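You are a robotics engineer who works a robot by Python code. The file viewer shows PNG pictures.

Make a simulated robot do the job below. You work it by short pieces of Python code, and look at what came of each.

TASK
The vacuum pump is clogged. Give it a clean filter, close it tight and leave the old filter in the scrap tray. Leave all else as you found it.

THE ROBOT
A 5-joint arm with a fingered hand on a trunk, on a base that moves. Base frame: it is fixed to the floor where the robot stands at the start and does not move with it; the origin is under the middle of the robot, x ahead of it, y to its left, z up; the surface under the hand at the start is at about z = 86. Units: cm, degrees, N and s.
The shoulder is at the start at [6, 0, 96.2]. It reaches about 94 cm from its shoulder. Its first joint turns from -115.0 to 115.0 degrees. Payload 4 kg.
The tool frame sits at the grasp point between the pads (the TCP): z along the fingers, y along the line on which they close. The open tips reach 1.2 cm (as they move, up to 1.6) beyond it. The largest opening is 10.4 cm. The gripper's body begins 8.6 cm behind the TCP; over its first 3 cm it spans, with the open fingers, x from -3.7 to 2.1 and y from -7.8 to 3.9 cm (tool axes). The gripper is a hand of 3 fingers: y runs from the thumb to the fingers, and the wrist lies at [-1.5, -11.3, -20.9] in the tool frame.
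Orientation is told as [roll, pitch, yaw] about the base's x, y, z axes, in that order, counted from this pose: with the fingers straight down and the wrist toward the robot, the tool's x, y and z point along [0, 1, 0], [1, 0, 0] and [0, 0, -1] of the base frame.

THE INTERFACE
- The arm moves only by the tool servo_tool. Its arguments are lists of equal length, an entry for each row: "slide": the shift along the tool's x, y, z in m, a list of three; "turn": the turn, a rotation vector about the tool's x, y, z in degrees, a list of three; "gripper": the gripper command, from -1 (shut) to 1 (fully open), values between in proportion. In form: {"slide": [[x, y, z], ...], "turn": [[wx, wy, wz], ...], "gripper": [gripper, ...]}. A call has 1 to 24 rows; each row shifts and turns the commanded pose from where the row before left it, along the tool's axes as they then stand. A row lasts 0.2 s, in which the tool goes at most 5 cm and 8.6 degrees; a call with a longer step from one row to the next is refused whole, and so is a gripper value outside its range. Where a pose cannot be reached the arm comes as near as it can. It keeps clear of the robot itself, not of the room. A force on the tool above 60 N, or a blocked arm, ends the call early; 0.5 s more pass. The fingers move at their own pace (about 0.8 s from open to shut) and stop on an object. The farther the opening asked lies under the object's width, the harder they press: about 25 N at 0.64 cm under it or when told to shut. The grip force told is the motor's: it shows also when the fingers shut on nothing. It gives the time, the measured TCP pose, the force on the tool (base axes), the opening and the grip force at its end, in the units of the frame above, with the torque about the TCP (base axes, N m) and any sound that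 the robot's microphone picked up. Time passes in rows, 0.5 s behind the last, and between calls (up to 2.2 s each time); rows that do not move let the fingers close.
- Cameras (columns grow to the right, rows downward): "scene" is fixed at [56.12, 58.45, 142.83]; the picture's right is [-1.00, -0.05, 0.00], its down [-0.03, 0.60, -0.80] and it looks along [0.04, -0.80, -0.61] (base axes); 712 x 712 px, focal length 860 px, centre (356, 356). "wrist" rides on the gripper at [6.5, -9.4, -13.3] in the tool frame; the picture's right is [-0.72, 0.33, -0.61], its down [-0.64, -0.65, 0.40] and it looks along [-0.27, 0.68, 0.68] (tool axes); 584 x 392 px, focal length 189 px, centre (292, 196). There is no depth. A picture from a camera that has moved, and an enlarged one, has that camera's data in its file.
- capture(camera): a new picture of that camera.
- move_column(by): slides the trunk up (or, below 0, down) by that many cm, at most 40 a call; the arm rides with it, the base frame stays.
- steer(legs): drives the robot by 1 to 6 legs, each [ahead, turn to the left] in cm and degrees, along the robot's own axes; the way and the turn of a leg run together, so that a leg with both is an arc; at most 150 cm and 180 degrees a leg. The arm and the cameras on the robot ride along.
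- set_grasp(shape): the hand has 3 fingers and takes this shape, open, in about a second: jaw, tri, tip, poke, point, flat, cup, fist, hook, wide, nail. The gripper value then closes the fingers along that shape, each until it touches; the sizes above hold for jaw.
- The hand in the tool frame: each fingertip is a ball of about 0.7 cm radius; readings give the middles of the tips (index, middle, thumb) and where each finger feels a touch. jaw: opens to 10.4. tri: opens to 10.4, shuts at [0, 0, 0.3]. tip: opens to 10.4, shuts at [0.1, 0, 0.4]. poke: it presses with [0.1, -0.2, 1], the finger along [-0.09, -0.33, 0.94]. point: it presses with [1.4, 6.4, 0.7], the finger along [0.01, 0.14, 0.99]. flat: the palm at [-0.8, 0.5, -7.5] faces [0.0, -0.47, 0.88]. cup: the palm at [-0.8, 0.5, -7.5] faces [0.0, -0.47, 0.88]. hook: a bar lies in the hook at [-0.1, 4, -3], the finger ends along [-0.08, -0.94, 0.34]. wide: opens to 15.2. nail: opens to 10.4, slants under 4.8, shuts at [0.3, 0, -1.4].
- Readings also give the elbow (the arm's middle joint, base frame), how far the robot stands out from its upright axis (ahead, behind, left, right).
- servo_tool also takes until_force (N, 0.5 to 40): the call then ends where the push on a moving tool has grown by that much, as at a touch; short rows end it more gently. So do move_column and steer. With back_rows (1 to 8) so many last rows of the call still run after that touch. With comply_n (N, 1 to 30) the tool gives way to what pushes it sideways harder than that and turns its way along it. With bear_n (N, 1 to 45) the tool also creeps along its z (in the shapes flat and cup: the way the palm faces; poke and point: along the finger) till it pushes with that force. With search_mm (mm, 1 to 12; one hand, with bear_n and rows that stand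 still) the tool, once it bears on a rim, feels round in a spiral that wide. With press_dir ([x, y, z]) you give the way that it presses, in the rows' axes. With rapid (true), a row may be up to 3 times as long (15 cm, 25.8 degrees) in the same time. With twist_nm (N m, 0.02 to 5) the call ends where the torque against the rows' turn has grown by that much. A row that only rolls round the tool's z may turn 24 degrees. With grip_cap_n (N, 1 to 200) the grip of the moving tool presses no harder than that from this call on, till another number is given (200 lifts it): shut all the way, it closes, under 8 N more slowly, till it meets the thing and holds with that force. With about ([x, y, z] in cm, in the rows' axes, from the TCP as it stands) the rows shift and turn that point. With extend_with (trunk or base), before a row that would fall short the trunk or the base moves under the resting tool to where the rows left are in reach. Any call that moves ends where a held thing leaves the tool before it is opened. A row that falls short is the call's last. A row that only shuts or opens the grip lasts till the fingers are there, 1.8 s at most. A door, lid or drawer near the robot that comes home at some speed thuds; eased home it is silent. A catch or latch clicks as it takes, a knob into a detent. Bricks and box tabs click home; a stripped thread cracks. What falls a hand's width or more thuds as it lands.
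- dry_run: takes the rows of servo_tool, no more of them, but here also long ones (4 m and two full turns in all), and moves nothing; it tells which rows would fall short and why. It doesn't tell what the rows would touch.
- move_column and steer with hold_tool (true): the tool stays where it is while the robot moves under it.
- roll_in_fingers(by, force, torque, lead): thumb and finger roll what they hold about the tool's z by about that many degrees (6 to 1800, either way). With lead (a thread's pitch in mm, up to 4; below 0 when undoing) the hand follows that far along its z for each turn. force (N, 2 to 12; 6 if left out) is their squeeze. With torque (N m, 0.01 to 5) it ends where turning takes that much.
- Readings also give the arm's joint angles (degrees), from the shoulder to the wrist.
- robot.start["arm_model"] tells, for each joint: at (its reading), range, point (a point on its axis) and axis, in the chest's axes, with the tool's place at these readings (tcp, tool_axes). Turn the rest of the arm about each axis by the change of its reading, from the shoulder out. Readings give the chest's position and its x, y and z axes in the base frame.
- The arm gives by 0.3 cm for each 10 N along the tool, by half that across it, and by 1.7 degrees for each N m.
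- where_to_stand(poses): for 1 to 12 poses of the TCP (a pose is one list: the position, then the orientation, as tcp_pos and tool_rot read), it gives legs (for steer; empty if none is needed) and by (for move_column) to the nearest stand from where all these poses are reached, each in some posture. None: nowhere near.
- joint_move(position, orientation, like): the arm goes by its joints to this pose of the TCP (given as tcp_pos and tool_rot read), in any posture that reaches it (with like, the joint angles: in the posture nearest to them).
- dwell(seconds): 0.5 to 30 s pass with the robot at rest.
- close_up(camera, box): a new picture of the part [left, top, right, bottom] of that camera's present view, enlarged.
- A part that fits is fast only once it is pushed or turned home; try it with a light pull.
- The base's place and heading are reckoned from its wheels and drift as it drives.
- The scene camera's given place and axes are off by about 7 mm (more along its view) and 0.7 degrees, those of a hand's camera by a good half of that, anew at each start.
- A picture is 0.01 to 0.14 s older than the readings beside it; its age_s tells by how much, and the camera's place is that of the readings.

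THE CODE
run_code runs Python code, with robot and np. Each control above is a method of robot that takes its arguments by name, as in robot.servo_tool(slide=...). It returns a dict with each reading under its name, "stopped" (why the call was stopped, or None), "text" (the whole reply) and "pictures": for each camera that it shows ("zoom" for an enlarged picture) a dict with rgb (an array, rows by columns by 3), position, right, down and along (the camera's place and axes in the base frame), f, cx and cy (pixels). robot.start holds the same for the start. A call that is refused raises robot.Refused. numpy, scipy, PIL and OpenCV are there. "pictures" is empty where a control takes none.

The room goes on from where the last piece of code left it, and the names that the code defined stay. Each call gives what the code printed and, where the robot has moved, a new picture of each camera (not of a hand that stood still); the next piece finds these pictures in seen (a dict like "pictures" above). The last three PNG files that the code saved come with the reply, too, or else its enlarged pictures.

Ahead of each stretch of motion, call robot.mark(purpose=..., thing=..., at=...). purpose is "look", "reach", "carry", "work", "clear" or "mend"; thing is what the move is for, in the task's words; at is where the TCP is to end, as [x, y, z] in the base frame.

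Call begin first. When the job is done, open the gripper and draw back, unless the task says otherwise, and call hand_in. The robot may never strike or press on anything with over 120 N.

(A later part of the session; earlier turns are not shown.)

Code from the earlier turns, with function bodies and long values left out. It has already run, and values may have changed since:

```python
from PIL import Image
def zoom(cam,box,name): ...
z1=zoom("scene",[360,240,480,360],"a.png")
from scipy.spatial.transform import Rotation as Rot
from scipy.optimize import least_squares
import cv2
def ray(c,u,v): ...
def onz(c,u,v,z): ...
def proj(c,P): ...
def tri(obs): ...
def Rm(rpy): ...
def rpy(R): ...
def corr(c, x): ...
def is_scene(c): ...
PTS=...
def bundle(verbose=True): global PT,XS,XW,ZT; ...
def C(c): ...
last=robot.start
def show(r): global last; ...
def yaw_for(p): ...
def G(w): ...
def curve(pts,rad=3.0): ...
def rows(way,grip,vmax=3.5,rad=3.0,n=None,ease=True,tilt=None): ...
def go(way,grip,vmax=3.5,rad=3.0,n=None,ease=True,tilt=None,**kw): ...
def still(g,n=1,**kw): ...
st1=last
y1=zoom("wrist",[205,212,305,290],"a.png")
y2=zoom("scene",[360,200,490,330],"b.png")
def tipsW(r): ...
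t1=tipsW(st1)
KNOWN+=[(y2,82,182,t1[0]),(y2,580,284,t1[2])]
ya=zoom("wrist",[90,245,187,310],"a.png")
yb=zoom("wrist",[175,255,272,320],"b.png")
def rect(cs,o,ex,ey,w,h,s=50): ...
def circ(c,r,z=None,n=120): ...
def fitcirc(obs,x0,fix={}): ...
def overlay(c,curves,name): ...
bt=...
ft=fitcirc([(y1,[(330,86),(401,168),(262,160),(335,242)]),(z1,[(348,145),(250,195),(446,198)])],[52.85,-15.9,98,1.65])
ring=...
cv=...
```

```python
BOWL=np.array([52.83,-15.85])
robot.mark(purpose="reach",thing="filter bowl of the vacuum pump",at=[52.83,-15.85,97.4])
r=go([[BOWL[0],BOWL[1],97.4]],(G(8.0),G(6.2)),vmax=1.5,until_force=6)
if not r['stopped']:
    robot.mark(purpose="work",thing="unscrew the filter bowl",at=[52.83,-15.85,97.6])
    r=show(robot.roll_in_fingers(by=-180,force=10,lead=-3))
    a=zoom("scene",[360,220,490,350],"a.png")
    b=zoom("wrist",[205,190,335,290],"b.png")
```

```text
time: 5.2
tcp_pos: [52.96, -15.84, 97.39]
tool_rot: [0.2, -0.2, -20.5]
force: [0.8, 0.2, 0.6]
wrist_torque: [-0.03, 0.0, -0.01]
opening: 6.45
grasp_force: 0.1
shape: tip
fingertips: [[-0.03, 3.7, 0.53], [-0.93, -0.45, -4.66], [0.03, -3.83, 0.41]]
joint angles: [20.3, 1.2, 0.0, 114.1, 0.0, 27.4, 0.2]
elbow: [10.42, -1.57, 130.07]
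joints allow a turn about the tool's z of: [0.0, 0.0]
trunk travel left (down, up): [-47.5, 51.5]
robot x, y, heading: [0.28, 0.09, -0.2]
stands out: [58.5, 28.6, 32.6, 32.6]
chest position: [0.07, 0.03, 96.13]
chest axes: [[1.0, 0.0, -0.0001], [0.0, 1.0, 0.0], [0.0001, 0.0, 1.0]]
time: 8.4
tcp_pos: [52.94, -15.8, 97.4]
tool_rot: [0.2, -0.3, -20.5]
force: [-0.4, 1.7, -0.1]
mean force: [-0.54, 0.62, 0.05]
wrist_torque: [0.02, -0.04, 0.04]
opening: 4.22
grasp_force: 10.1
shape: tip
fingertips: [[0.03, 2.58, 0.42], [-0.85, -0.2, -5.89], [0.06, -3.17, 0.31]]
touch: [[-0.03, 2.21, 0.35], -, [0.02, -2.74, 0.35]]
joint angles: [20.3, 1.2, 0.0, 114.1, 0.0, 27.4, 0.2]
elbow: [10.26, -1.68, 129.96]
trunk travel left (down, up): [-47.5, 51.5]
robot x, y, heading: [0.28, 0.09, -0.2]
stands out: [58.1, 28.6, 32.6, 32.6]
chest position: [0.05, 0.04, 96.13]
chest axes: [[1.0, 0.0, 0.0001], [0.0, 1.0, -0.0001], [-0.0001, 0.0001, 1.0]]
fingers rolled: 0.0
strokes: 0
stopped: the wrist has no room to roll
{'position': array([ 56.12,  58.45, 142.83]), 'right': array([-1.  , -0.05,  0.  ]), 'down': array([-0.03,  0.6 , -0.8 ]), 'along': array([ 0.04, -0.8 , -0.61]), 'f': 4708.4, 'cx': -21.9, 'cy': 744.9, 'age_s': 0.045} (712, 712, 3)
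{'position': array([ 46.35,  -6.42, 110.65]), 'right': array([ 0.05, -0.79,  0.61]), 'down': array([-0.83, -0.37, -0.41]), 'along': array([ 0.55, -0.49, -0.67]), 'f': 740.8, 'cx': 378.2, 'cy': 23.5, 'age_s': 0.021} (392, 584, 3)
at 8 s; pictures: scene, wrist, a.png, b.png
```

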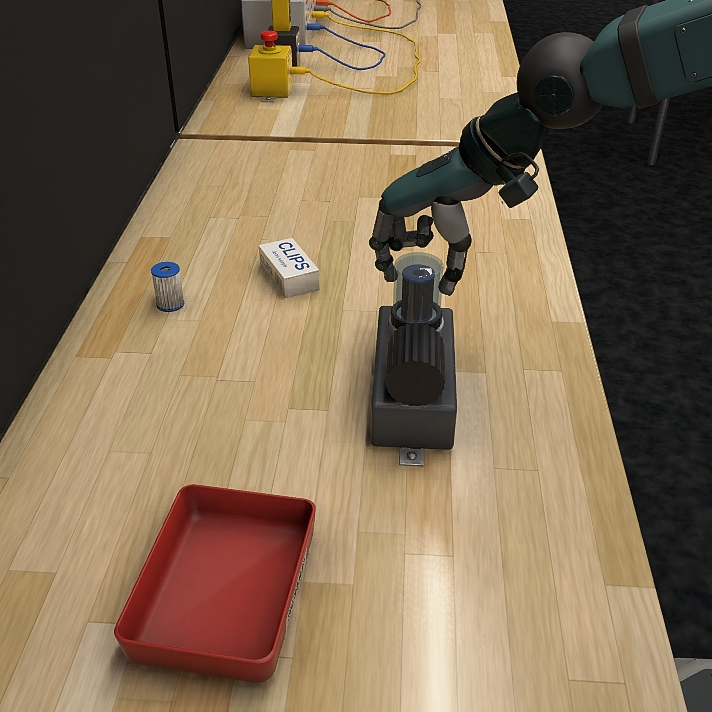

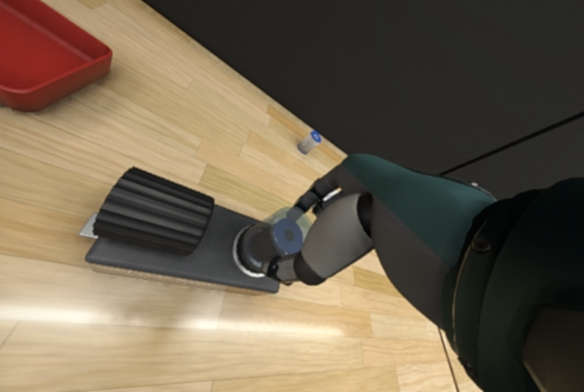

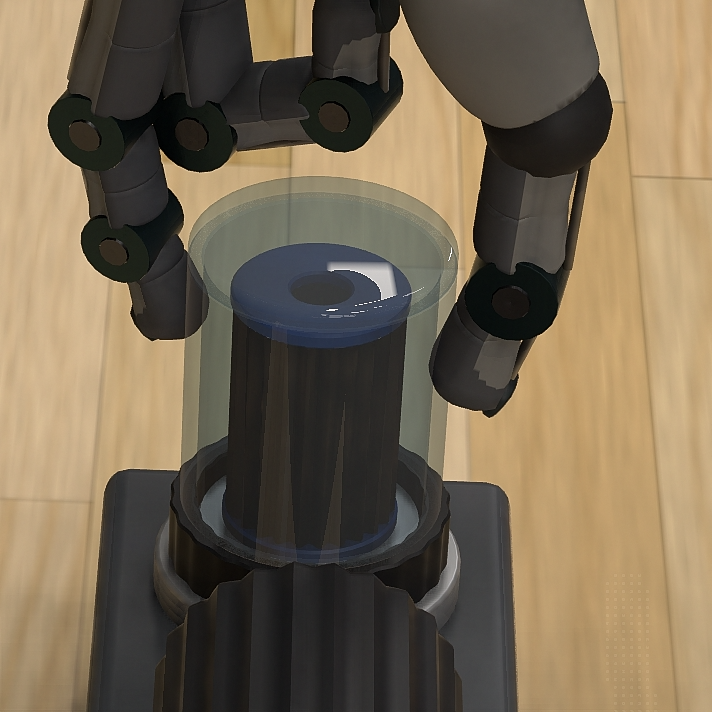

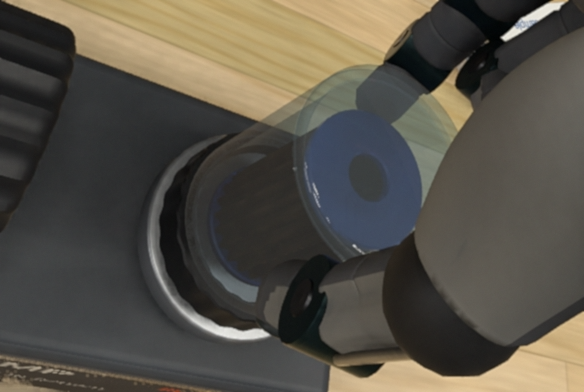

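```python
try:
    r=show(robot.roll_in_fingers(by=-60,force=10))
    a2=zoom("scene",[360,220,490,350],"a.png")
except robot.Refused as e: print('refused',e)
```

```text
time: 15.4
tcp_pos: [52.91, -15.88, 97.41]
tool_rot: [0.2, -0.3, -20.5]
force: [0.0, 0.2, -0.9]
wrist_torque: [-0.01, 0.02, 0.02]
opening: 5.28
grasp_force: 0.1
shape: tip
fingertips: [[0.08, 3.25, 0.37], [-0.97, -0.34, -5.06], [-0.21, -3.66, 0.28]]
joint angles: [20.4, 1.2, 0.0, 114.1, 0.0, 27.5, 0.1]
elbow: [10.26, -1.68, 129.96]
trunk travel left (down, up): [-47.5, 51.5]
robot x, y, heading: [0.28, 0.09, -0.2]
stands out: [58.3, 28.6, 32.6, 32.6]
chest position: [0.06, 0.03, 96.13]
chest axes: [[1.0, -0.0002, 0.0], [0.0002, 1.0, 0.0], [0.0, 0.0, 1.0]]
fingers rolled: -58.0
strokes: 3
{'position': array([ 56.12,  58.45, 142.83]), 'right': array([-1.  , -0.05,  0.  ]), 'down': array([-0.03,  0.6 , -0.8 ]), 'along': array([ 0.04, -0.8 , -0.61]), 'f': 4708.4, 'cx': -21.9, 'cy': 744.9, 'age_s': 0.041} (712, 712, 3)
at 15 s; pictures: scene, wrist, a.png
```

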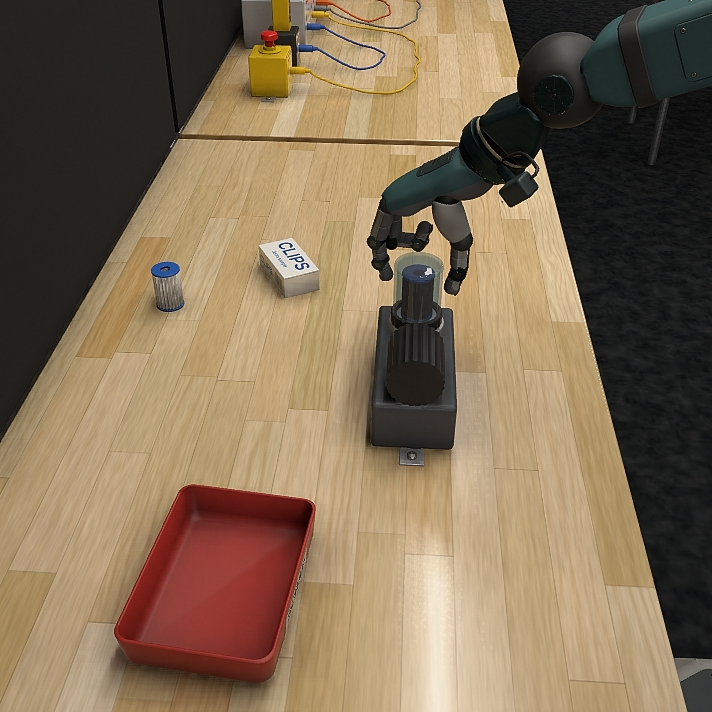

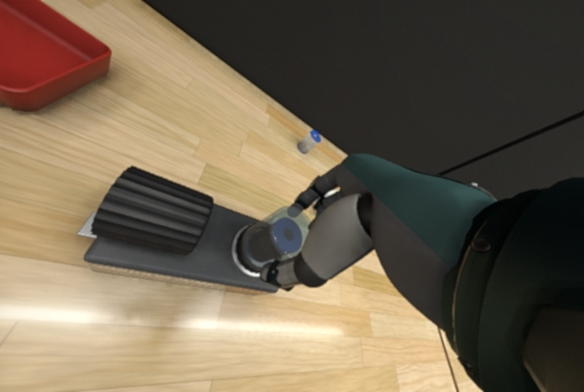

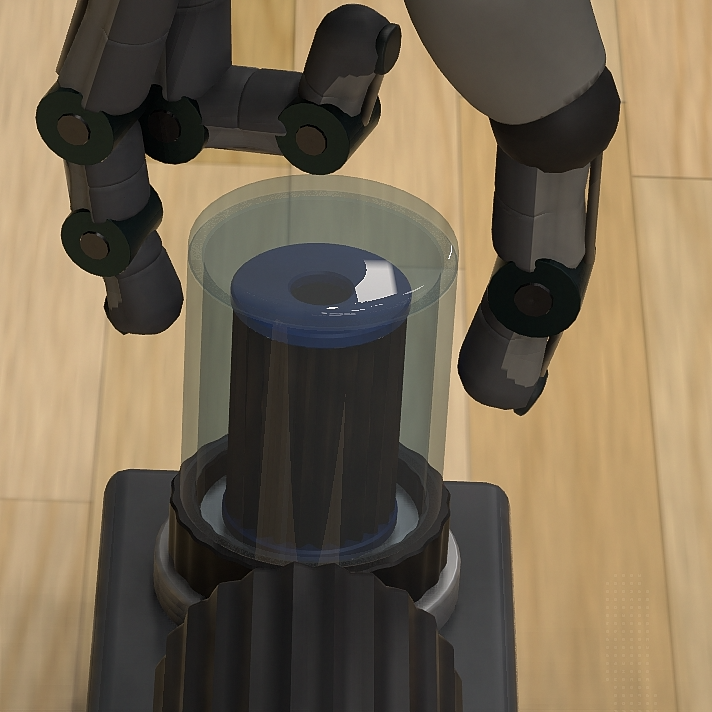

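```python
def crop(c,box,s=3): 
    return cv2.resize(c['rgb'][box[1]:box[3],box[0]:box[2]],None,fx=s,fy=s,interpolation=cv2.INTER_CUBIC)
def bright(im,g=0.55): return (255*(im/255.)**g).astype(np.uint8)
Image.fromarray(bright(np.vstack([crop(a,(145,420,475,620)),crop(a2,(145,420,475,620))]))).save('a.png')
d=np.abs(a['rgb'].astype(int)-a2['rgb'].astype(int)).sum(2)
Image.fromarray(np.clip(d*6,0,255).astype(np.uint8)).save('b.png')
for c in (y2,a,a2):
    off=int(round(c['cy']-a['cy']))
    print(np.round(c['rgb'][170+off:184+off,305:335].astype(float).mean((1,2)),0))
b2=zoom("wrist",[222,212,319,290],"c.png")
```

```text
[170. 170. 170. 170. 173. 166. 117. 131. 132. 133. 133. 133. 133. 134.]
[169. 169. 169. 169. 170. 180. 123. 128. 132. 132. 132. 132. 133. 133.]
[ 26.  24.  38.  72.  92. 139. 133. 132. 132. 133. 133. 132. 133. 133.]
{'position': array([ 46.26,  -6.44, 110.64]), 'right': array([ 0.05, -0.79,  0.61]), 'down': array([-0.83, -0.37, -0.41]), 'along': array([ 0.55, -0.49, -0.68]), 'f': 949.7, 'cx': 400.1, 'cy': -80.4, 'age_s': 0.016} (392, 584, 3)
at 15 s; pictures: a.png, b.png, c.png
```

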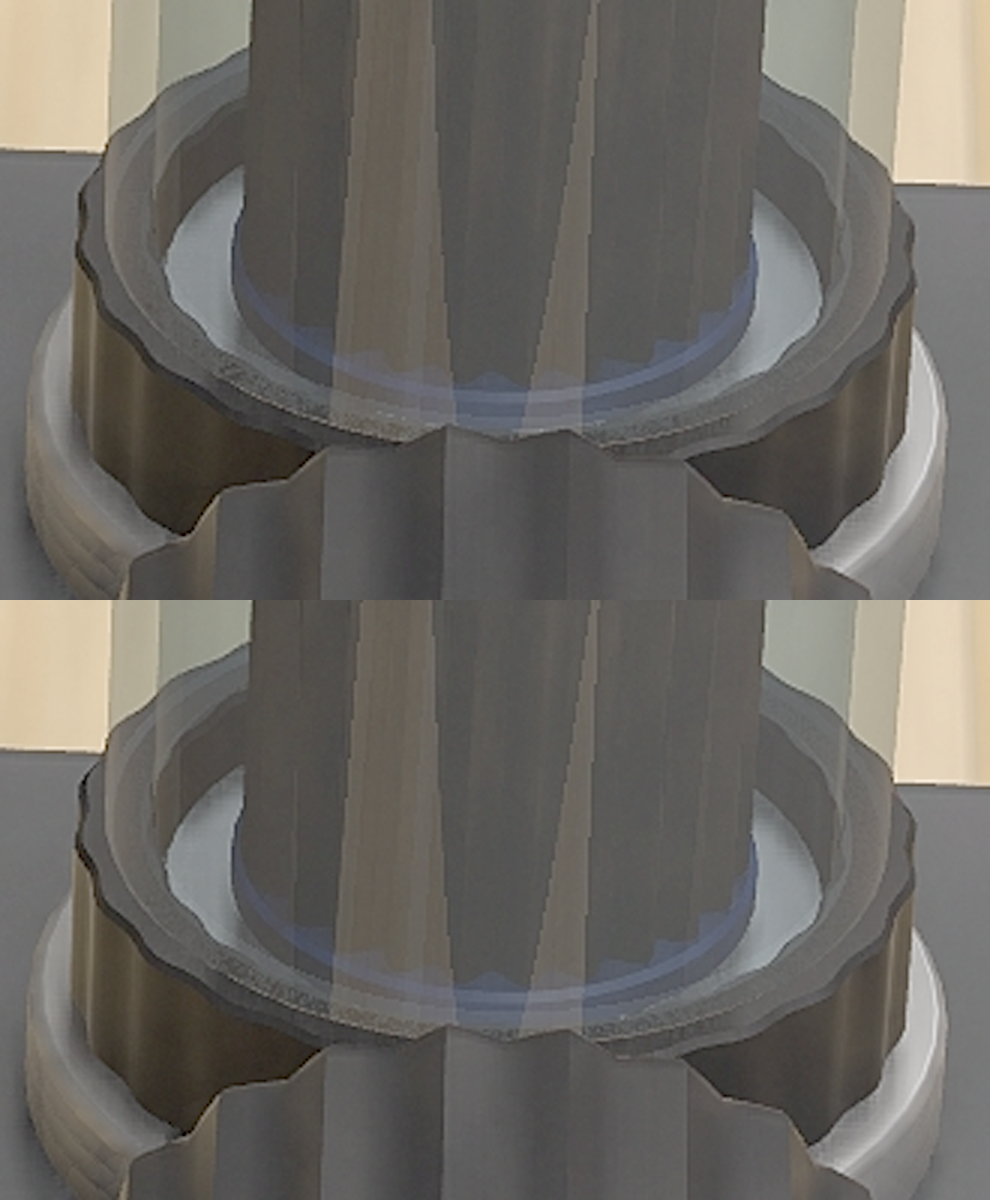

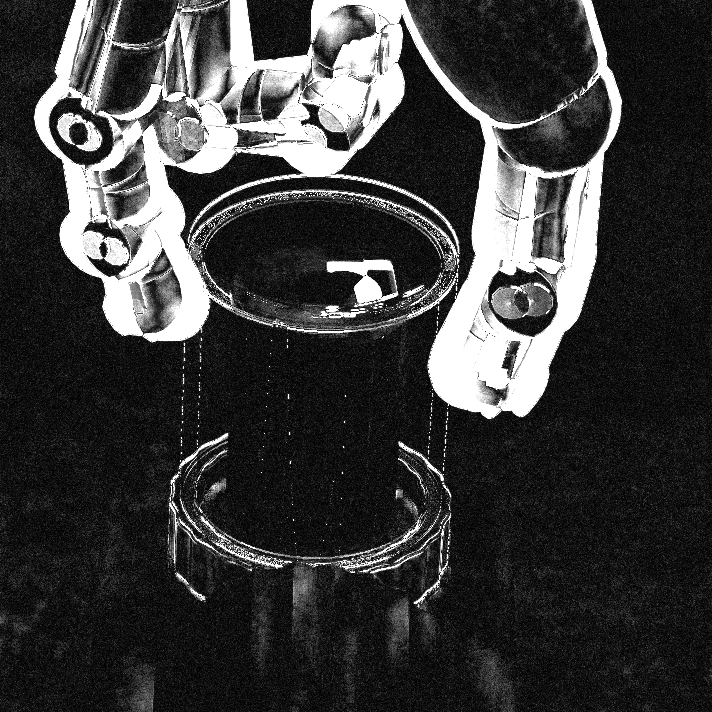

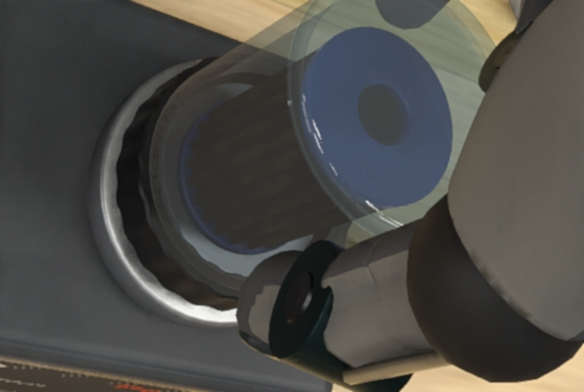

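```python
def edge_y(c,xs=(250,395)):
    # sub-pixel row of the bowl's far top rim along several columns, against the model circle
    out=[]
    im=c['rgb'].astype(float)
    g=im[...,0]
    q=proj(C(c),circ(bt[:3],bt[3],n=2000));far=q[q[:,1]<np.median(q[:,1])];far=far[np.argsort(far[:,0])]
    for u in range(xs[0],xs[1],5):
        v0=np.interp(u+.5,far[:,0],far[:,1]);lo=int(v0-60);col=g[lo:int(v0+6),u-1:u+2].mean(1)
        dd=col[:-2]-col[2:]
        ok=[k for k in range(3,len(dd)-3) if dd[k]>25 and dd[k]>=dd[k-1] and dd[k]>=dd[k+1] and 135<col[k-2]<235 and 95<col[k+4]<165]
        if ok:
            k=ok[0];w=np.clip(dd[k-1:k+2],0,None);out.append(lo+1+(w*np.arange(k-1,k+2)).sum()/w.sum()-v0)
    return np.median(out),len(out)
pxcm=abs(np.diff(proj(C(a),[[52.83,-18.3,98.9],[52.83,-18.3,99.9]])[:,1])[0])
e0=edge_y(a)[0];print(edge_y(a),edge_y(y2),edge_y(a2),pxcm)
def rise(name='a.png'):
    c=robot.close_up(camera='scene',box=[360,220,490,350])['pictures']['zoom'];Image.fromarray(c['rgb']).save(name)
    e=edge_y(c);print('rise mm',(e0-e[0])/pxcm*10,e);return c
robot.mark(purpose="work",thing="unscrew the filter bowl",at=[52.9,-15.87,97.4])
r=show(robot.roll_in_fingers(by=-230,force=10))
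a3=rise()
```

```text
(np.float64(-1.968282166515536), 29) (np.float64(-1.8419211990575945), 29) (np.float64(-3.8703114339214437), 23) 47.57228864327874
time: 34.2
tcp_pos: [52.91, -15.88, 97.41]
tool_rot: [0.2, -0.3, -20.5]
force: [0.7, -0.5, 0.2]
mean force: [-0.53, -0.11, -0.05]
wrist_torque: [0.0, 0.03, 0.0]
opening: 5.32
grasp_force: 0.1
shape: tip
fingertips: [[0.08, 3.25, 0.37], [-0.97, -0.34, -5.06], [0.0, -3.61, 0.35]]
joint angles: [20.4, 1.2, 0.0, 114.1, 0.0, 27.5, 0.1]
elbow: [10.26, -1.68, 129.96]
trunk travel left (down, up): [-47.5, 51.5]
robot x, y, heading: [0.28, 0.09, -0.2]
stands out: [58.4, 28.6, 32.6, 32.6]
chest position: [0.06, 0.03, 96.13]
chest axes: [[1.0, -0.0002, 0.0], [0.0002, 1.0, 0.0], [0.0, 0.0, 1.0]]
fingers rolled: -229.0
strokes: 8
rise mm 2.1022322842340095 (np.float64(-11.969082268595486), 19)
at 34 s; pictures: scene, wrist, a.png
```

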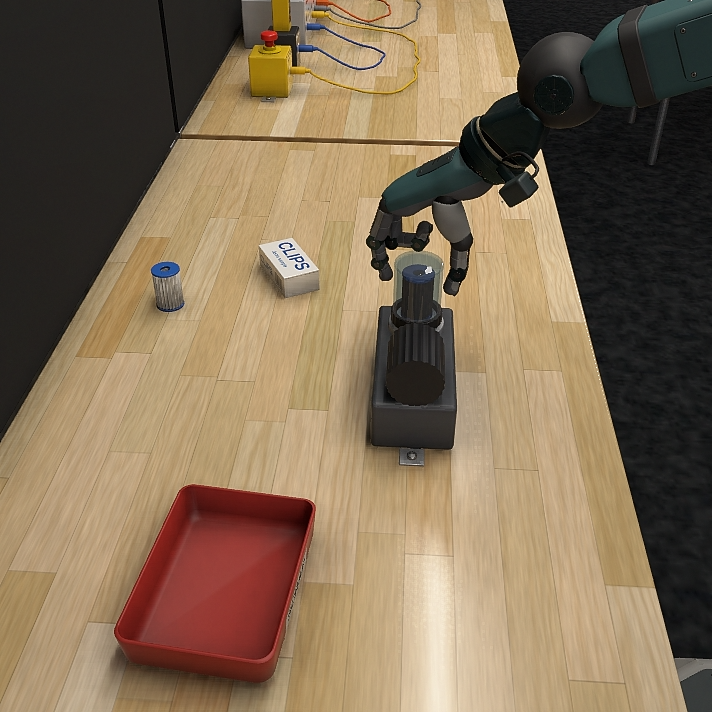

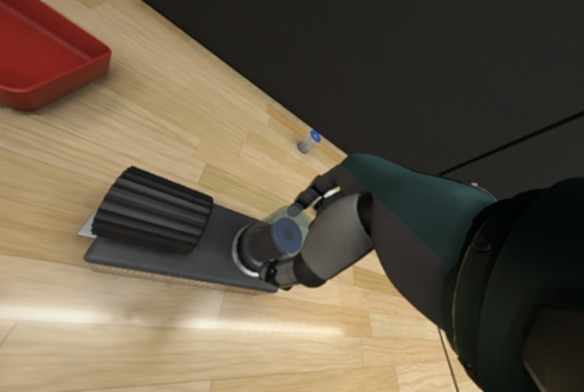

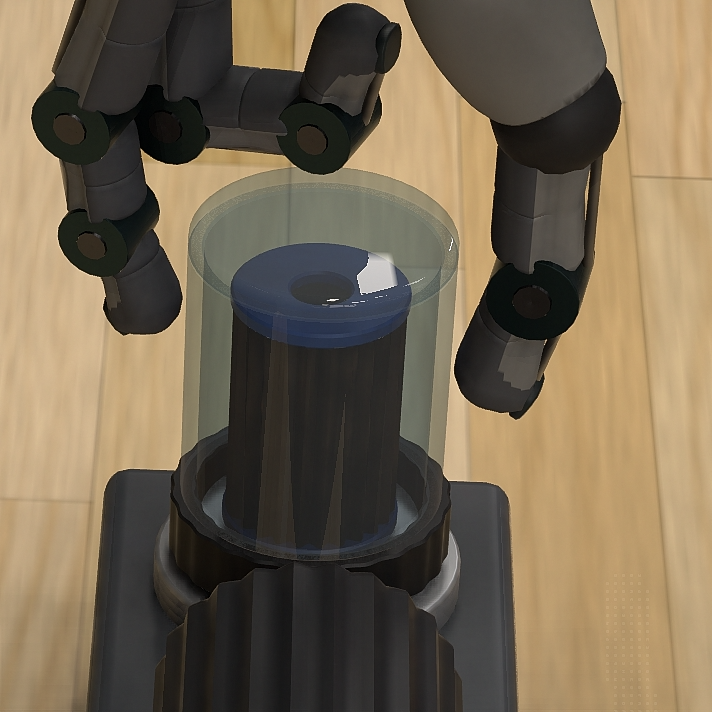

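```python
r=show(robot.roll_in_fingers(by=-230,force=8))
a4=rise()
```

```text
time: 53.2
tcp_pos: [52.91, -15.88, 97.41]
tool_rot: [0.2, -0.3, -20.5]
force: [0.0, -0.1, 0.1]
mean force: [-0.76, 0.04, 0.06]
wrist_torque: [0.04, -0.02, -0.02]
opening: 5.31
grasp_force: 0.0
shape: tip
fingertips: [[0.08, 3.25, 0.37], [-0.97, -0.34, -5.06], [-0.12, -3.62, 0.32]]
joint angles: [20.4, 1.2, 0.0, 114.1, 0.0, 27.5, 0.1]
elbow: [10.26, -1.68, 129.96]
trunk travel left (down, up): [-47.5, 51.5]
robot x, y, heading: [0.28, 0.09, -0.2]
stands out: [58.4, 28.6, 32.6, 32.6]
chest position: [0.06, 0.03, 96.13]
chest axes: [[1.0, -0.0001, 0.0], [0.0001, 1.0, 0.0], [0.0, 0.0, 1.0]]
fingers rolled: -228.0
strokes: 8
rise mm 3.6769863194074244 (np.float64(-19.460547618939245), 18)
at 53 s; pictures: scene, wrist, a.png
```

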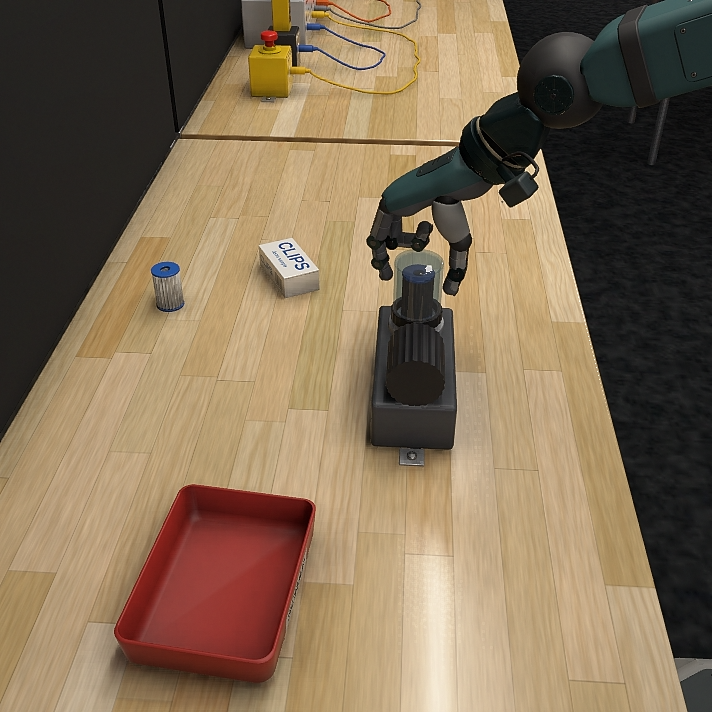

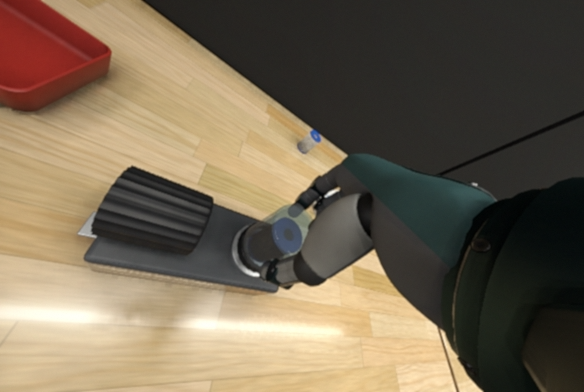

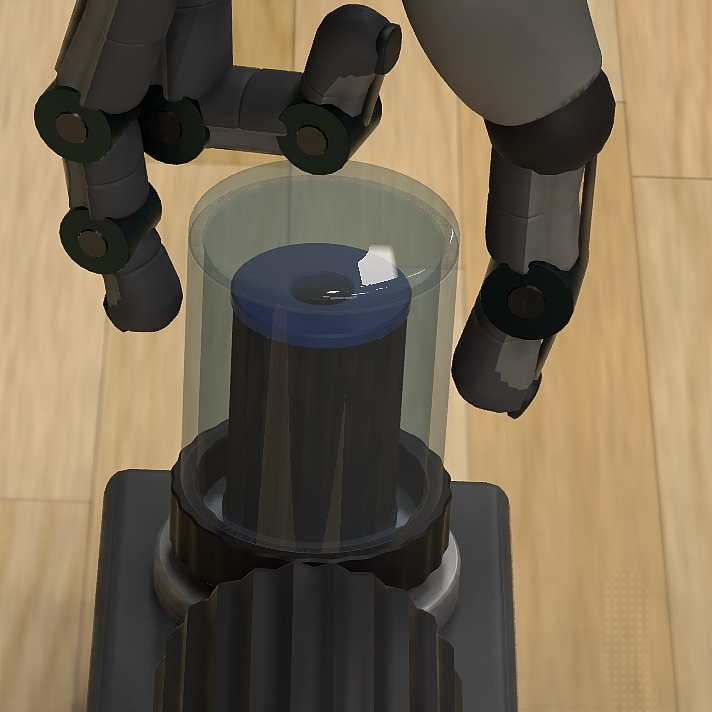

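```python
r=show(robot.roll_in_fingers(by=-172,force=8))
a5=rise()
```

```text
time: 69.8
tcp_pos: [52.91, -15.88, 97.41]
tool_rot: [0.2, -0.3, -20.5]
force: [-0.4, 0.4, 0.6]
mean force: [-0.38, -0.11, 0.05]
wrist_torque: [0.02, 0.01, 0.03]
opening: 5.21
grasp_force: 0.0
shape: tip
fingertips: [[-0.01, 3.18, 0.39], [-0.87, -0.41, -5.08], [0.05, -3.57, 0.24]]
joint angles: [20.4, 1.2, 0.0, 114.1, 0.0, 27.5, 0.1]
elbow: [10.26, -1.68, 129.96]
trunk travel left (down, up): [-47.5, 51.5]
robot x, y, heading: [0.28, 0.09, -0.2]
stands out: [58.3, 28.6, 32.6, 32.6]
chest position: [0.06, 0.03, 96.13]
chest axes: [[1.0, -0.0001, 0.0], [0.0001, 1.0, 0.0], [0.0, 0.0, 1.0]]
fingers rolled: -171.0
strokes: 7
rise mm 5.092402007118898 (np.float64(-26.194003983542757), 10)
at 70 s; pictures: scene, wrist, a.png
```

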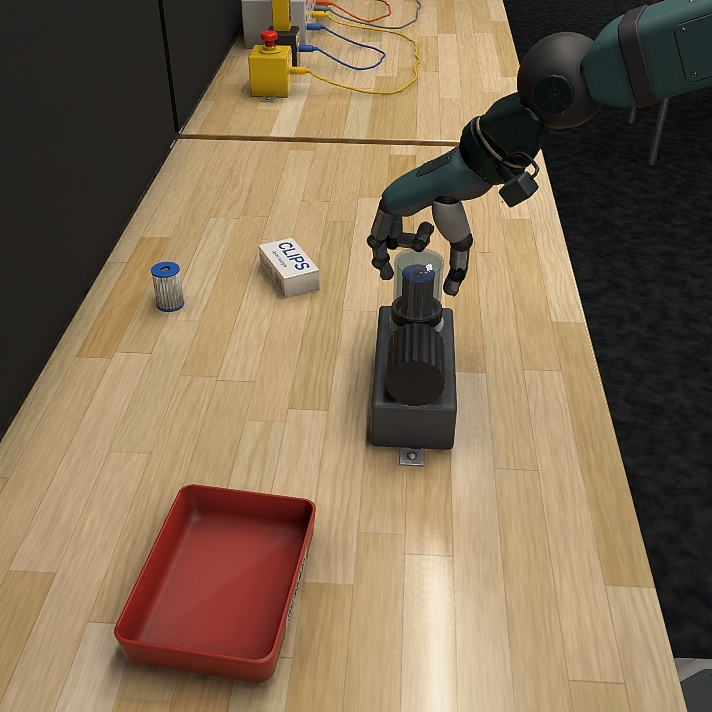

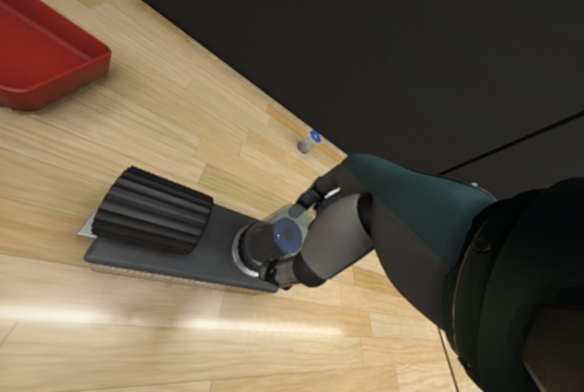

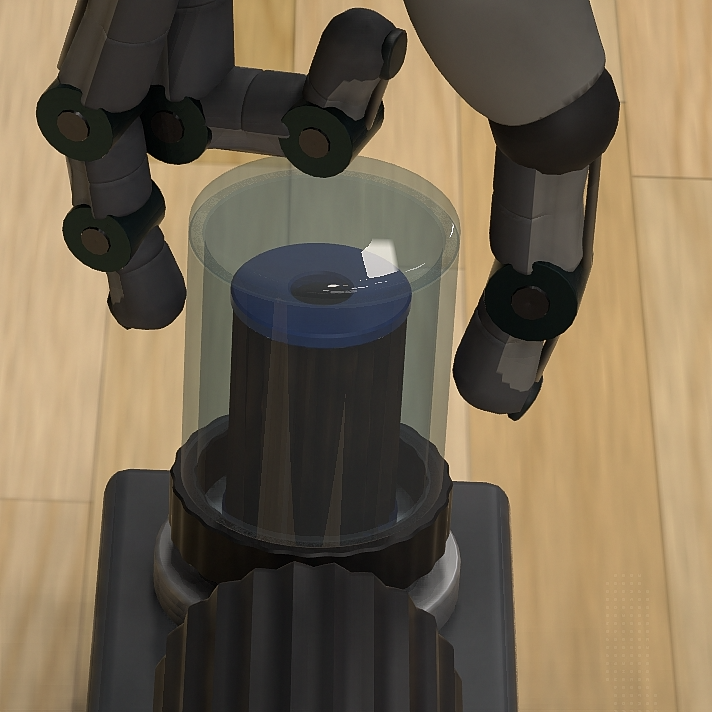

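```python
r=show(robot.roll_in_fingers(by=-172,force=8))
a6=rise()
```

```text
time: 84.8
tcp_pos: [52.91, -15.87, 97.41]
tool_rot: [0.2, -0.3, -20.5]
force: [0.0, -0.3, -0.6]
mean force: [-0.25, 0.02, 0.18]
wrist_torque: [0.04, -0.04, -0.02]
opening: 5.33
grasp_force: 0.0
shape: tip
fingertips: [[0.3, 3.09, 0.39], [-0.87, -0.26, -5.23], [-0.19, -3.67, 0.24]]
joint angles: [20.4, 1.2, 0.0, 114.1, 0.0, 27.5, 0.2]
elbow: [10.26, -1.68, 129.96]
trunk travel left (down, up): [-47.5, 51.5]
robot x, y, heading: [0.28, 0.09, -0.2]
stands out: [58.4, 28.6, 32.6, 32.6]
chest position: [0.06, 0.04, 96.13]
chest axes: [[1.0, 0.0, 0.0], [0.0, 1.0, 0.0], [0.0, 0.0, 1.0]]
fingers rolled: -171.0
strokes: 6
rise mm 6.107345208095225 (np.float64(-31.022321074880665), 11)
at 85 s; pictures: scene, wrist, a.png
```

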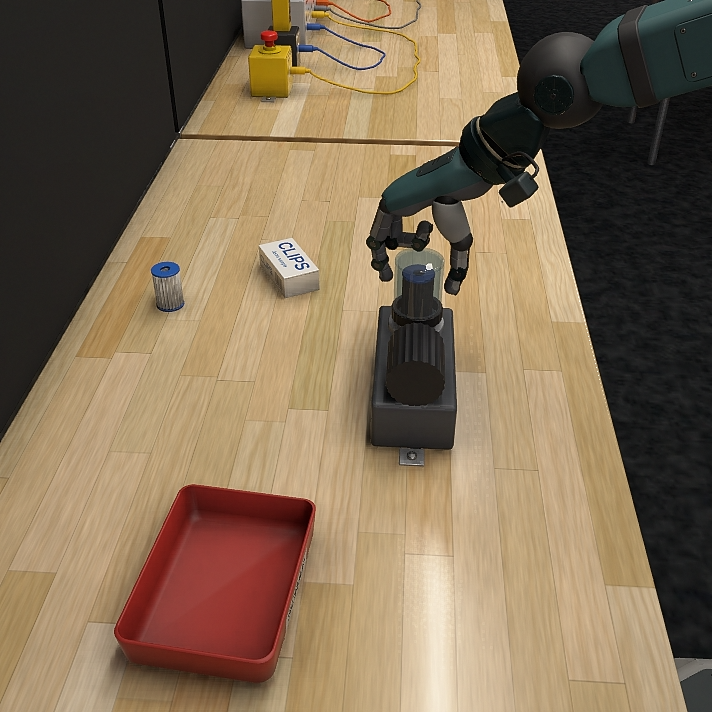

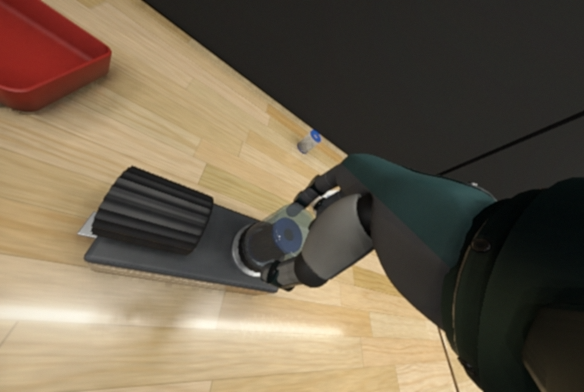

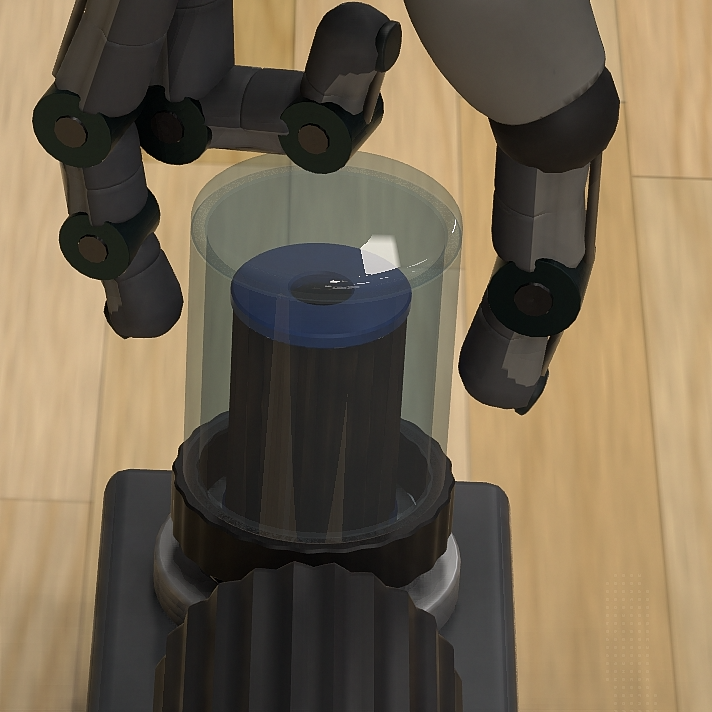

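```python
robot.mark(purpose="carry",thing="filter bowl, off the pump",at=[52.78,-15.82,104.3])
r=show(robot.servo_tool(slide=[[0,-0.0012,0],[0,0,0]],turn=[[0,0,0]]*2,gripper=[-1,-1],grip_cap_n=10))
gb=last
r=go([[52.78,-15.82,98.6]],-1,vmax=0.4,ease=False,until_force=5)
if not r['stopped'] and abs(r['force'][2])<3:
    r=go([[52.78,-15.82,104.3]],-1,vmax=1.5)
    stB=last
    c1=zoom("scene",[350,190,490,330],"a.png")
    c2=zoom("wrist",[200,190,330,300],"b.png")
```

```text
time: 85.7
tcp_pos: [52.85, -15.81, 97.55]
tool_rot: [0.2, -0.3, -20.5]
force: [0.7, -1.0, 0.8]
wrist_torque: [-0.02, 0.0, -0.03]
opening: 4.35
grasp_force: 10.6
shape: tip
fingertips: [[-0.07, 2.7, 0.36], [-0.92, -0.41, -4.97], [0.0, -3.1, 0.27]]
touch: [[0.17, 2.23, 0.44], -, [0.0, -2.57, 0.33]]
joint angles: [20.4, 1.0, 0.0, 114.3, 0.0, 27.4, 0.1]
elbow: [9.89, -1.43, 130.34]
joints allow a turn about the tool's z of: [0.0, 0.0]
trunk travel left (down, up): [-47.5, 51.5]
robot x, y, heading: [0.28, 0.09, -0.2]
stands out: [58.0, 28.6, 32.6, 32.6]
chest position: [0.06, 0.03, 96.13]
chest axes: [[1.0, 0.0, 0.0], [0.0, 1.0, 0.0], [0.0, 0.0, 1.0]]
time: 86.7
tcp_pos: [52.86, -15.85, 98.31]
tool_rot: [0.0, 0.2, -20.5]
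force: [0.6, 0.1, -0.5]
wrist_torque: [0.02, 0.01, -0.04]
opening: 4.31
grasp_force: 10.1
shape: tip
fingertips: [[-0.07, 2.7, 0.36], [-0.88, -0.34, -5.81], [0.0, -3.1, 0.27]]
touch: [[0.1, 2.34, 0.37], -, [0.01, -2.58, 0.32]]
joint angles: [20.4, 0.7, 0.0, 112.9, 0.0, 29.7, 0.0]
elbow: [9.86, -1.64, 130.18]
joints allow a turn about the tool's z of: [0.0, 0.0]
trunk travel left (down, up): [-47.5, 51.5]
robot x, y, heading: [0.28, 0.09, -0.2]
stands out: [58.0, 28.6, 32.6, 32.6]
chest position: [0.06, 0.04, 96.13]
chest axes: [[1.0, 0.0, 0.0], [0.0, 1.0, -0.0001], [0.0, 0.0001, 1.0]]
time: 88.4
tcp_pos: [52.58, -15.73, 104.62]
tool_rot: [0.0, 0.1, -20.5]
force: [0.1, 0.8, 0.7]
wrist_torque: [-0.01, -0.02, -0.02]
opening: 4.29
grasp_force: 10.2
shape: tip
fingertips: [[0.01, 2.59, 0.39], [-0.88, -0.34, -5.81], [0.0, -3.1, 0.27]]
touch: [[-0.01, 2.16, 0.48], -, [0.07, -2.59, 0.38]]
joint angles: [20.4, -2.0, 0.0, 105.6, 0.0, 39.5, 0.0]
elbow: [8.69, -0.81, 130.21]
joints allow a turn about the tool's z of: [0.0, 0.0]
trunk travel left (down, up): [-47.5, 51.5]
robot x, y, heading: [0.28, 0.09, -0.2]
stands out: [57.8, 28.6, 32.6, 32.6]
chest position: [0.07, 0.03, 96.13]
chest axes: [[1.0, 0.0, -0.0001], [0.0, 1.0, 0.0], [0.0001, 0.0, 1.0]]
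{'position': array([ 56.12,  58.45, 142.83]), 'right': array([-1.  , -0.05,  0.  ]), 'down': array([-0.03,  0.6 , -0.8 ]), 'along': array([ 0.04, -0.8 , -0.61]), 'f': 4372.1, 'cx': 30.5, 'cy': 844.2, 'age_s': 0.044} (712, 712, 3)
{'position': array([ 46.04,  -6.32, 117.92]), 'right': array([ 0.06, -0.79,  0.61]), 'down': array([-0.84, -0.37, -0.4 ]), 'along': array([ 0.55, -0.49, -0.68]), 'f': 673.4, 'cx': 388.2, 'cy': 21.4, 'age_s': 0.02} (392, 584, 3)
at 88 s; pictures: scene, wrist, a.png, b.png
```

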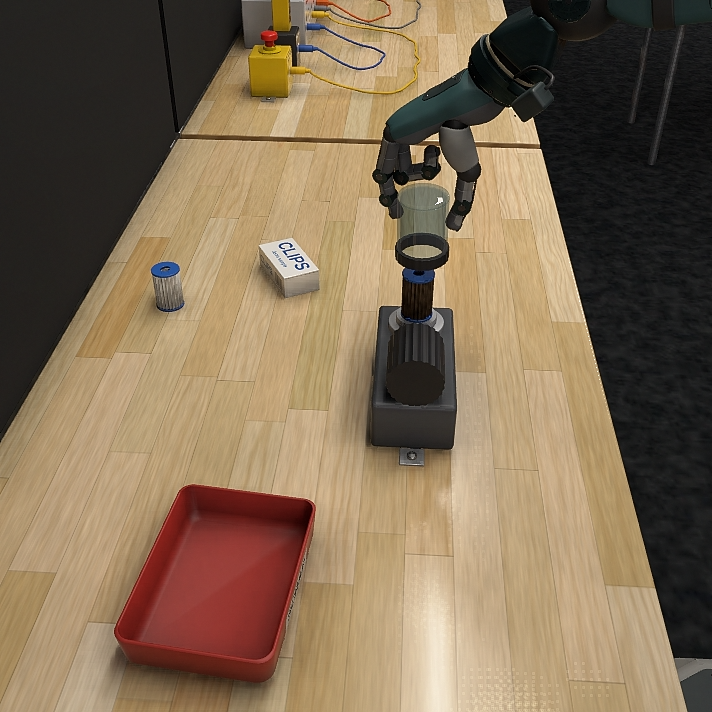

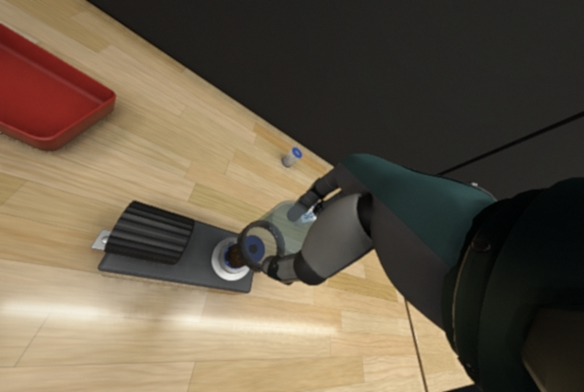

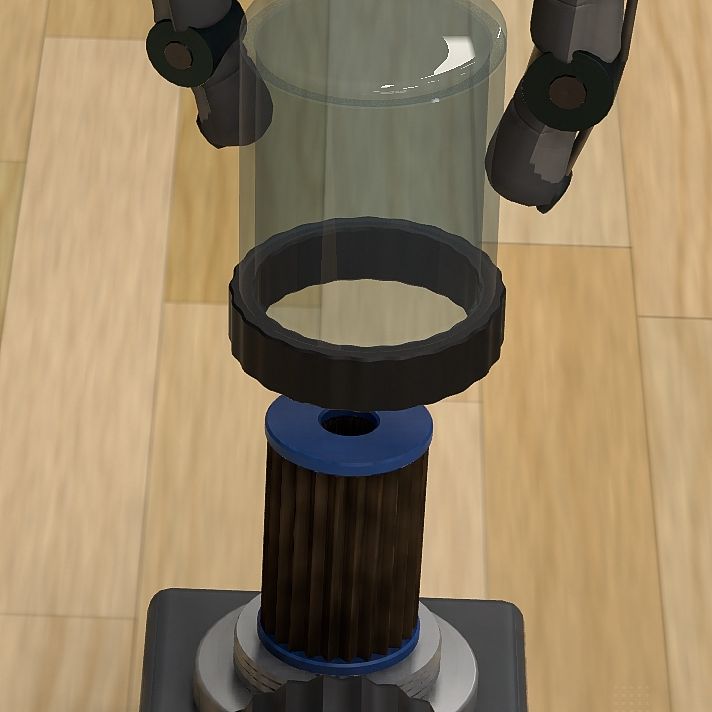

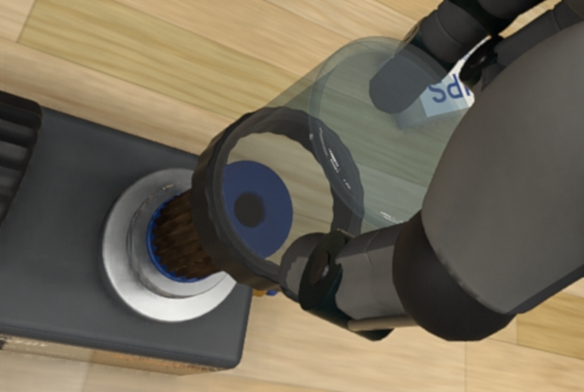

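```python
CMD=[np.array([52.60,-15.79,104.54]),Rm([0,0.05,-20.5])]
def rows(way,grip,vmax=3.5,rad=3.0,n=None,ease=True,tilt=None):
    T,R=CMD[0].copy(),CMD[1].copy()
    c=curve([T]+list(way),rad);s=np.r_[0,np.cumsum(np.linalg.norm(np.diff(c,axis=0),axis=1))];L=s[-1]
    def prof(n):
        if not ease: return np.ones(n)/n
        k=np.arange(n);w=np.minimum(1,np.minimum((k+1)/3.,(n-k)/3.5));return w/w.sum()
    if n is None:
        n=1
        while prof(n).max()*L>vmax: n+=1
    ss=np.cumsum(prof(n))*L
    P=np.stack([np.interp(ss,s,c[:,k]) for k in range(3)],1)
    sl=[];tu=[]
    for p in P:
        Rn=Rm([0,0,yaw_for(p)]) if tilt is None else tilt(p)
        sl.append([float(v) for v in R.T@(p-T)/100]);tu.append([float(v) for v in Rot.from_matrix(R.T@Rn).as_rotvec(degrees=True)])
        T,R=p,Rn
    if callable(grip): g=[float(grip(p)) for p in P]
    else: g=[float(v) for v in (np.linspace(grip[0],grip[1],n+1)[1:] if hasattr(grip,'__len__') else [grip]*n)]
    return dict(slide=sl,turn=tu,gripper=g),(T,R)
def sync(k=1.0):
    CMD[0]=CMD[0]+k*(np.array(last['tcp_pos'])-CMD[0])
    CMD[1]=CMD[1]@Rot.from_rotvec(k*Rot.from_matrix(CMD[1].T@Rm(last['tool_rot'])).as_rotvec()).as_matrix()
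KEYS=('time','tcp_pos','tool_rot','force','mean force','wrist_torque','opening','grasp_force','fingertips','touch','joint angles','stopped','sound')
def show(r):
    global last
    last=r
    skip=('elbow','joints allow','trunk travel','robot x','stands out','chest','shape')
    print('\n'.join(l for l in r['text'].split('\n') if not l.startswith(skip)),'\n--');return r
def go(way,grip,vmax=3.5,rad=3.0,n=None,ease=True,tilt=None,**kw):
    d,end=rows(way,grip,vmax,rad,n,ease,tilt)
    r=show(robot.servo_tool(**d,**kw));CMD[0],CMD[1]=end
    sync(1.0 if r['stopped'] else 0.3);return r
PARK=np.array([47,-27.5])
robot.mark(purpose="carry",thing="filter bowl, to the bench beside the pump",at=[47,-27.5,90.95])
r=go([[47,-27.5,104.5],[47,-27.5,91.7]],-1,vmax=3,rad=5)
r=go([[47,-27.5,90.4]],-1,vmax=0.25,ease=False,until_force=2.5)
c3=zoom("scene",[420,230,540,350],"a.png")
```

```text
time: 91.0
tcp_pos: [47.1, -27.7, 91.62]
tool_rot: [0.1, 0.1, -35.8]
force: [0.0, 0.6, -0.8]
wrist_torque: [0.03, -0.02, 0.0]
opening: 4.29
grasp_force: 9.6
fingertips: [[0.01, 2.59, 0.39], [-0.88, -0.34, -5.81], [0.0, -3.1, 0.27]]
touch: [[-0.02, 2.25, 0.42], -, [0.07, -2.6, 0.25]]
joint angles: [35.7, 5.2, 0.0, 119.5, 0.0, 18.5, 0.2] 
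--
time: 93.0
tcp_pos: [47.09, -27.44, 90.62]
tool_rot: [0.2, -0.2, -35.8]
force: [-0.3, 0.1, 0.8]
wrist_torque: [-0.02, -0.04, -0.01]
opening: 4.29
grasp_force: 9.5
fingertips: [[-0.02, 2.61, 0.27], [-0.88, -0.34, -5.81], [0.0, -3.1, 0.27]]
touch: [[0.0, 2.15, 0.21], -, [0.18, -2.63, 0.28]]
joint angles: [35.6, 6.0, 0.0, 120.6, 0.0, 16.4, 0.3]
stopped in row 6: the force on the tool changed by as much as was asked; the commanded pose now lies on the row's line, as far along as the tool got 
--
{'position': array([ 56.12,  58.45, 142.83]), 'right': array([-1.  , -0.05,  0.  ]), 'down': array([-0.03,  0.6 , -0.8 ]), 'along': array([ 0.04, -0.8 , -0.61]), 'f': 5100.8, 'cx': -379.7, 'cy': 747.6, 'age_s': 0.023} (712, 712, 3)
at 93 s; pictures: scene, wrist, a.png
```

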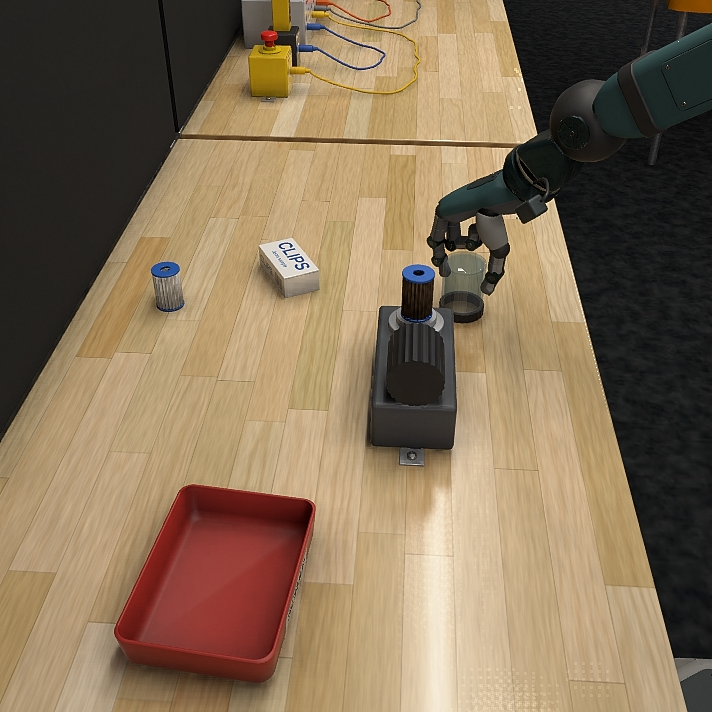

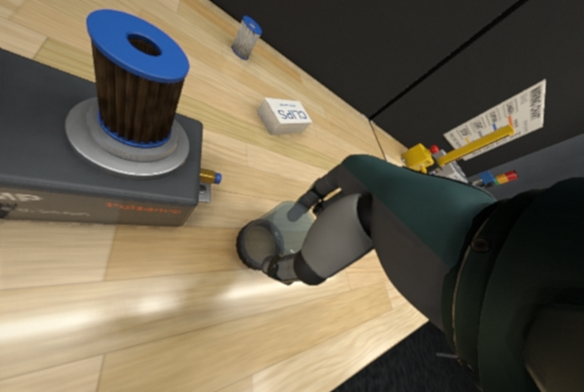

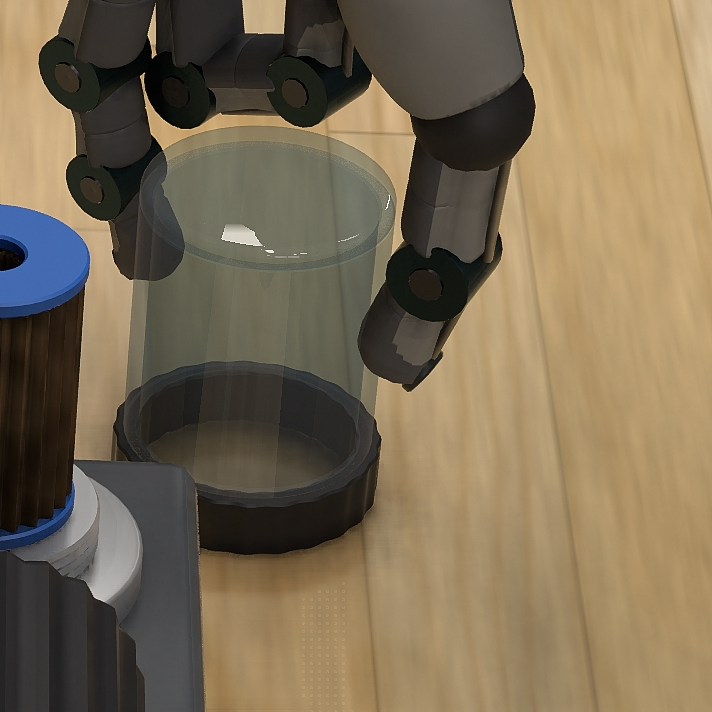

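```python
stP=last
d1=zoom("wrist",[50,0,230,190],"b.png")
d2=zoom("scene",[360,240,480,360],"c.png")
robot.mark(purpose="clear",thing="filter bowl",at=[47.05,-27.45,95])
still(G(6.6),1)
robot.mark(purpose="reach",thing="old filter",at=[52.83,-15.85,96.8])
r=go([[47.05,-27.45,96.9],[52.83,-15.85,96.8]],lambda p:G(6.6 if p[1]<-20 else 6.0),vmax=2.5,rad=2.8)
c4=zoom("scene",[420,230,540,350],"a.png")
```

```text
{'position': array([ 43.08, -16.67, 103.8 ]), 'right': array([-0.16, -0.77,  0.61]), 'down': array([-0.9 , -0.14, -0.41]), 'along': array([ 0.4 , -0.62, -0.68]), 'f': 389.9, 'cx': 602.4, 'cy': 404.4, 'age_s': 0.033} (392, 584, 3)
{'position': array([ 56.12,  58.45, 142.83]), 'right': array([-1.  , -0.05,  0.  ]), 'down': array([-0.03,  0.6 , -0.8 ]), 'along': array([ 0.04, -0.8 , -0.61]), 'f': 5100.8, 'cx': -23.7, 'cy': 688.3, 'age_s': 0.023} (712, 712, 3)
time: 94.2
tcp_pos: [47.08, -27.44, 90.6]
tool_rot: [0.2, -0.1, -35.8]
force: [0.2, 0.7, 0.4]
mean force: [-0.11, -0.25, 0.43]
wrist_torque: [-0.04, 0.0, 0.0]
opening: 6.59
grasp_force: 0.0
fingertips: [[-0.02, 4.07, 0.44], [-0.91, -0.37, -4.76], [0.02, -4.31, 0.3]]
joint angles: [35.6, 6.0, 0.0, 120.5, 0.0, 16.4, 0.3] 
--
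time: 96.5
tcp_pos: [52.89, -15.97, 96.44]
tool_rot: [-0.1, 0.2, -20.4]
force: [0.3, 0.0, -0.8]
wrist_torque: [0.0, 0.0, 0.0]
opening: 5.93
grasp_force: 0.0
fingertips: [[-0.02, 3.72, 0.33], [-0.91, -0.37, -4.76], [0.03, -3.77, 0.28]]
joint angles: [20.5, 1.7, 0.0, 115.0, 0.0, 26.5, -0.2] 
--
{'position': array([ 56.12,  58.45, 142.83]), 'right': array([-1.  , -0.05,  0.  ]), 'down': array([-0.03,  0.6 , -0.8 ]), 'along': array([ 0.04, -0.8 , -0.61]), 'f': 5100.8, 'cx': -379.7, 'cy': 747.6, 'age_s': 0.021} (712, 712, 3)
at 97 s; pictures: scene, wrist, b.png, c.png, a.png
```

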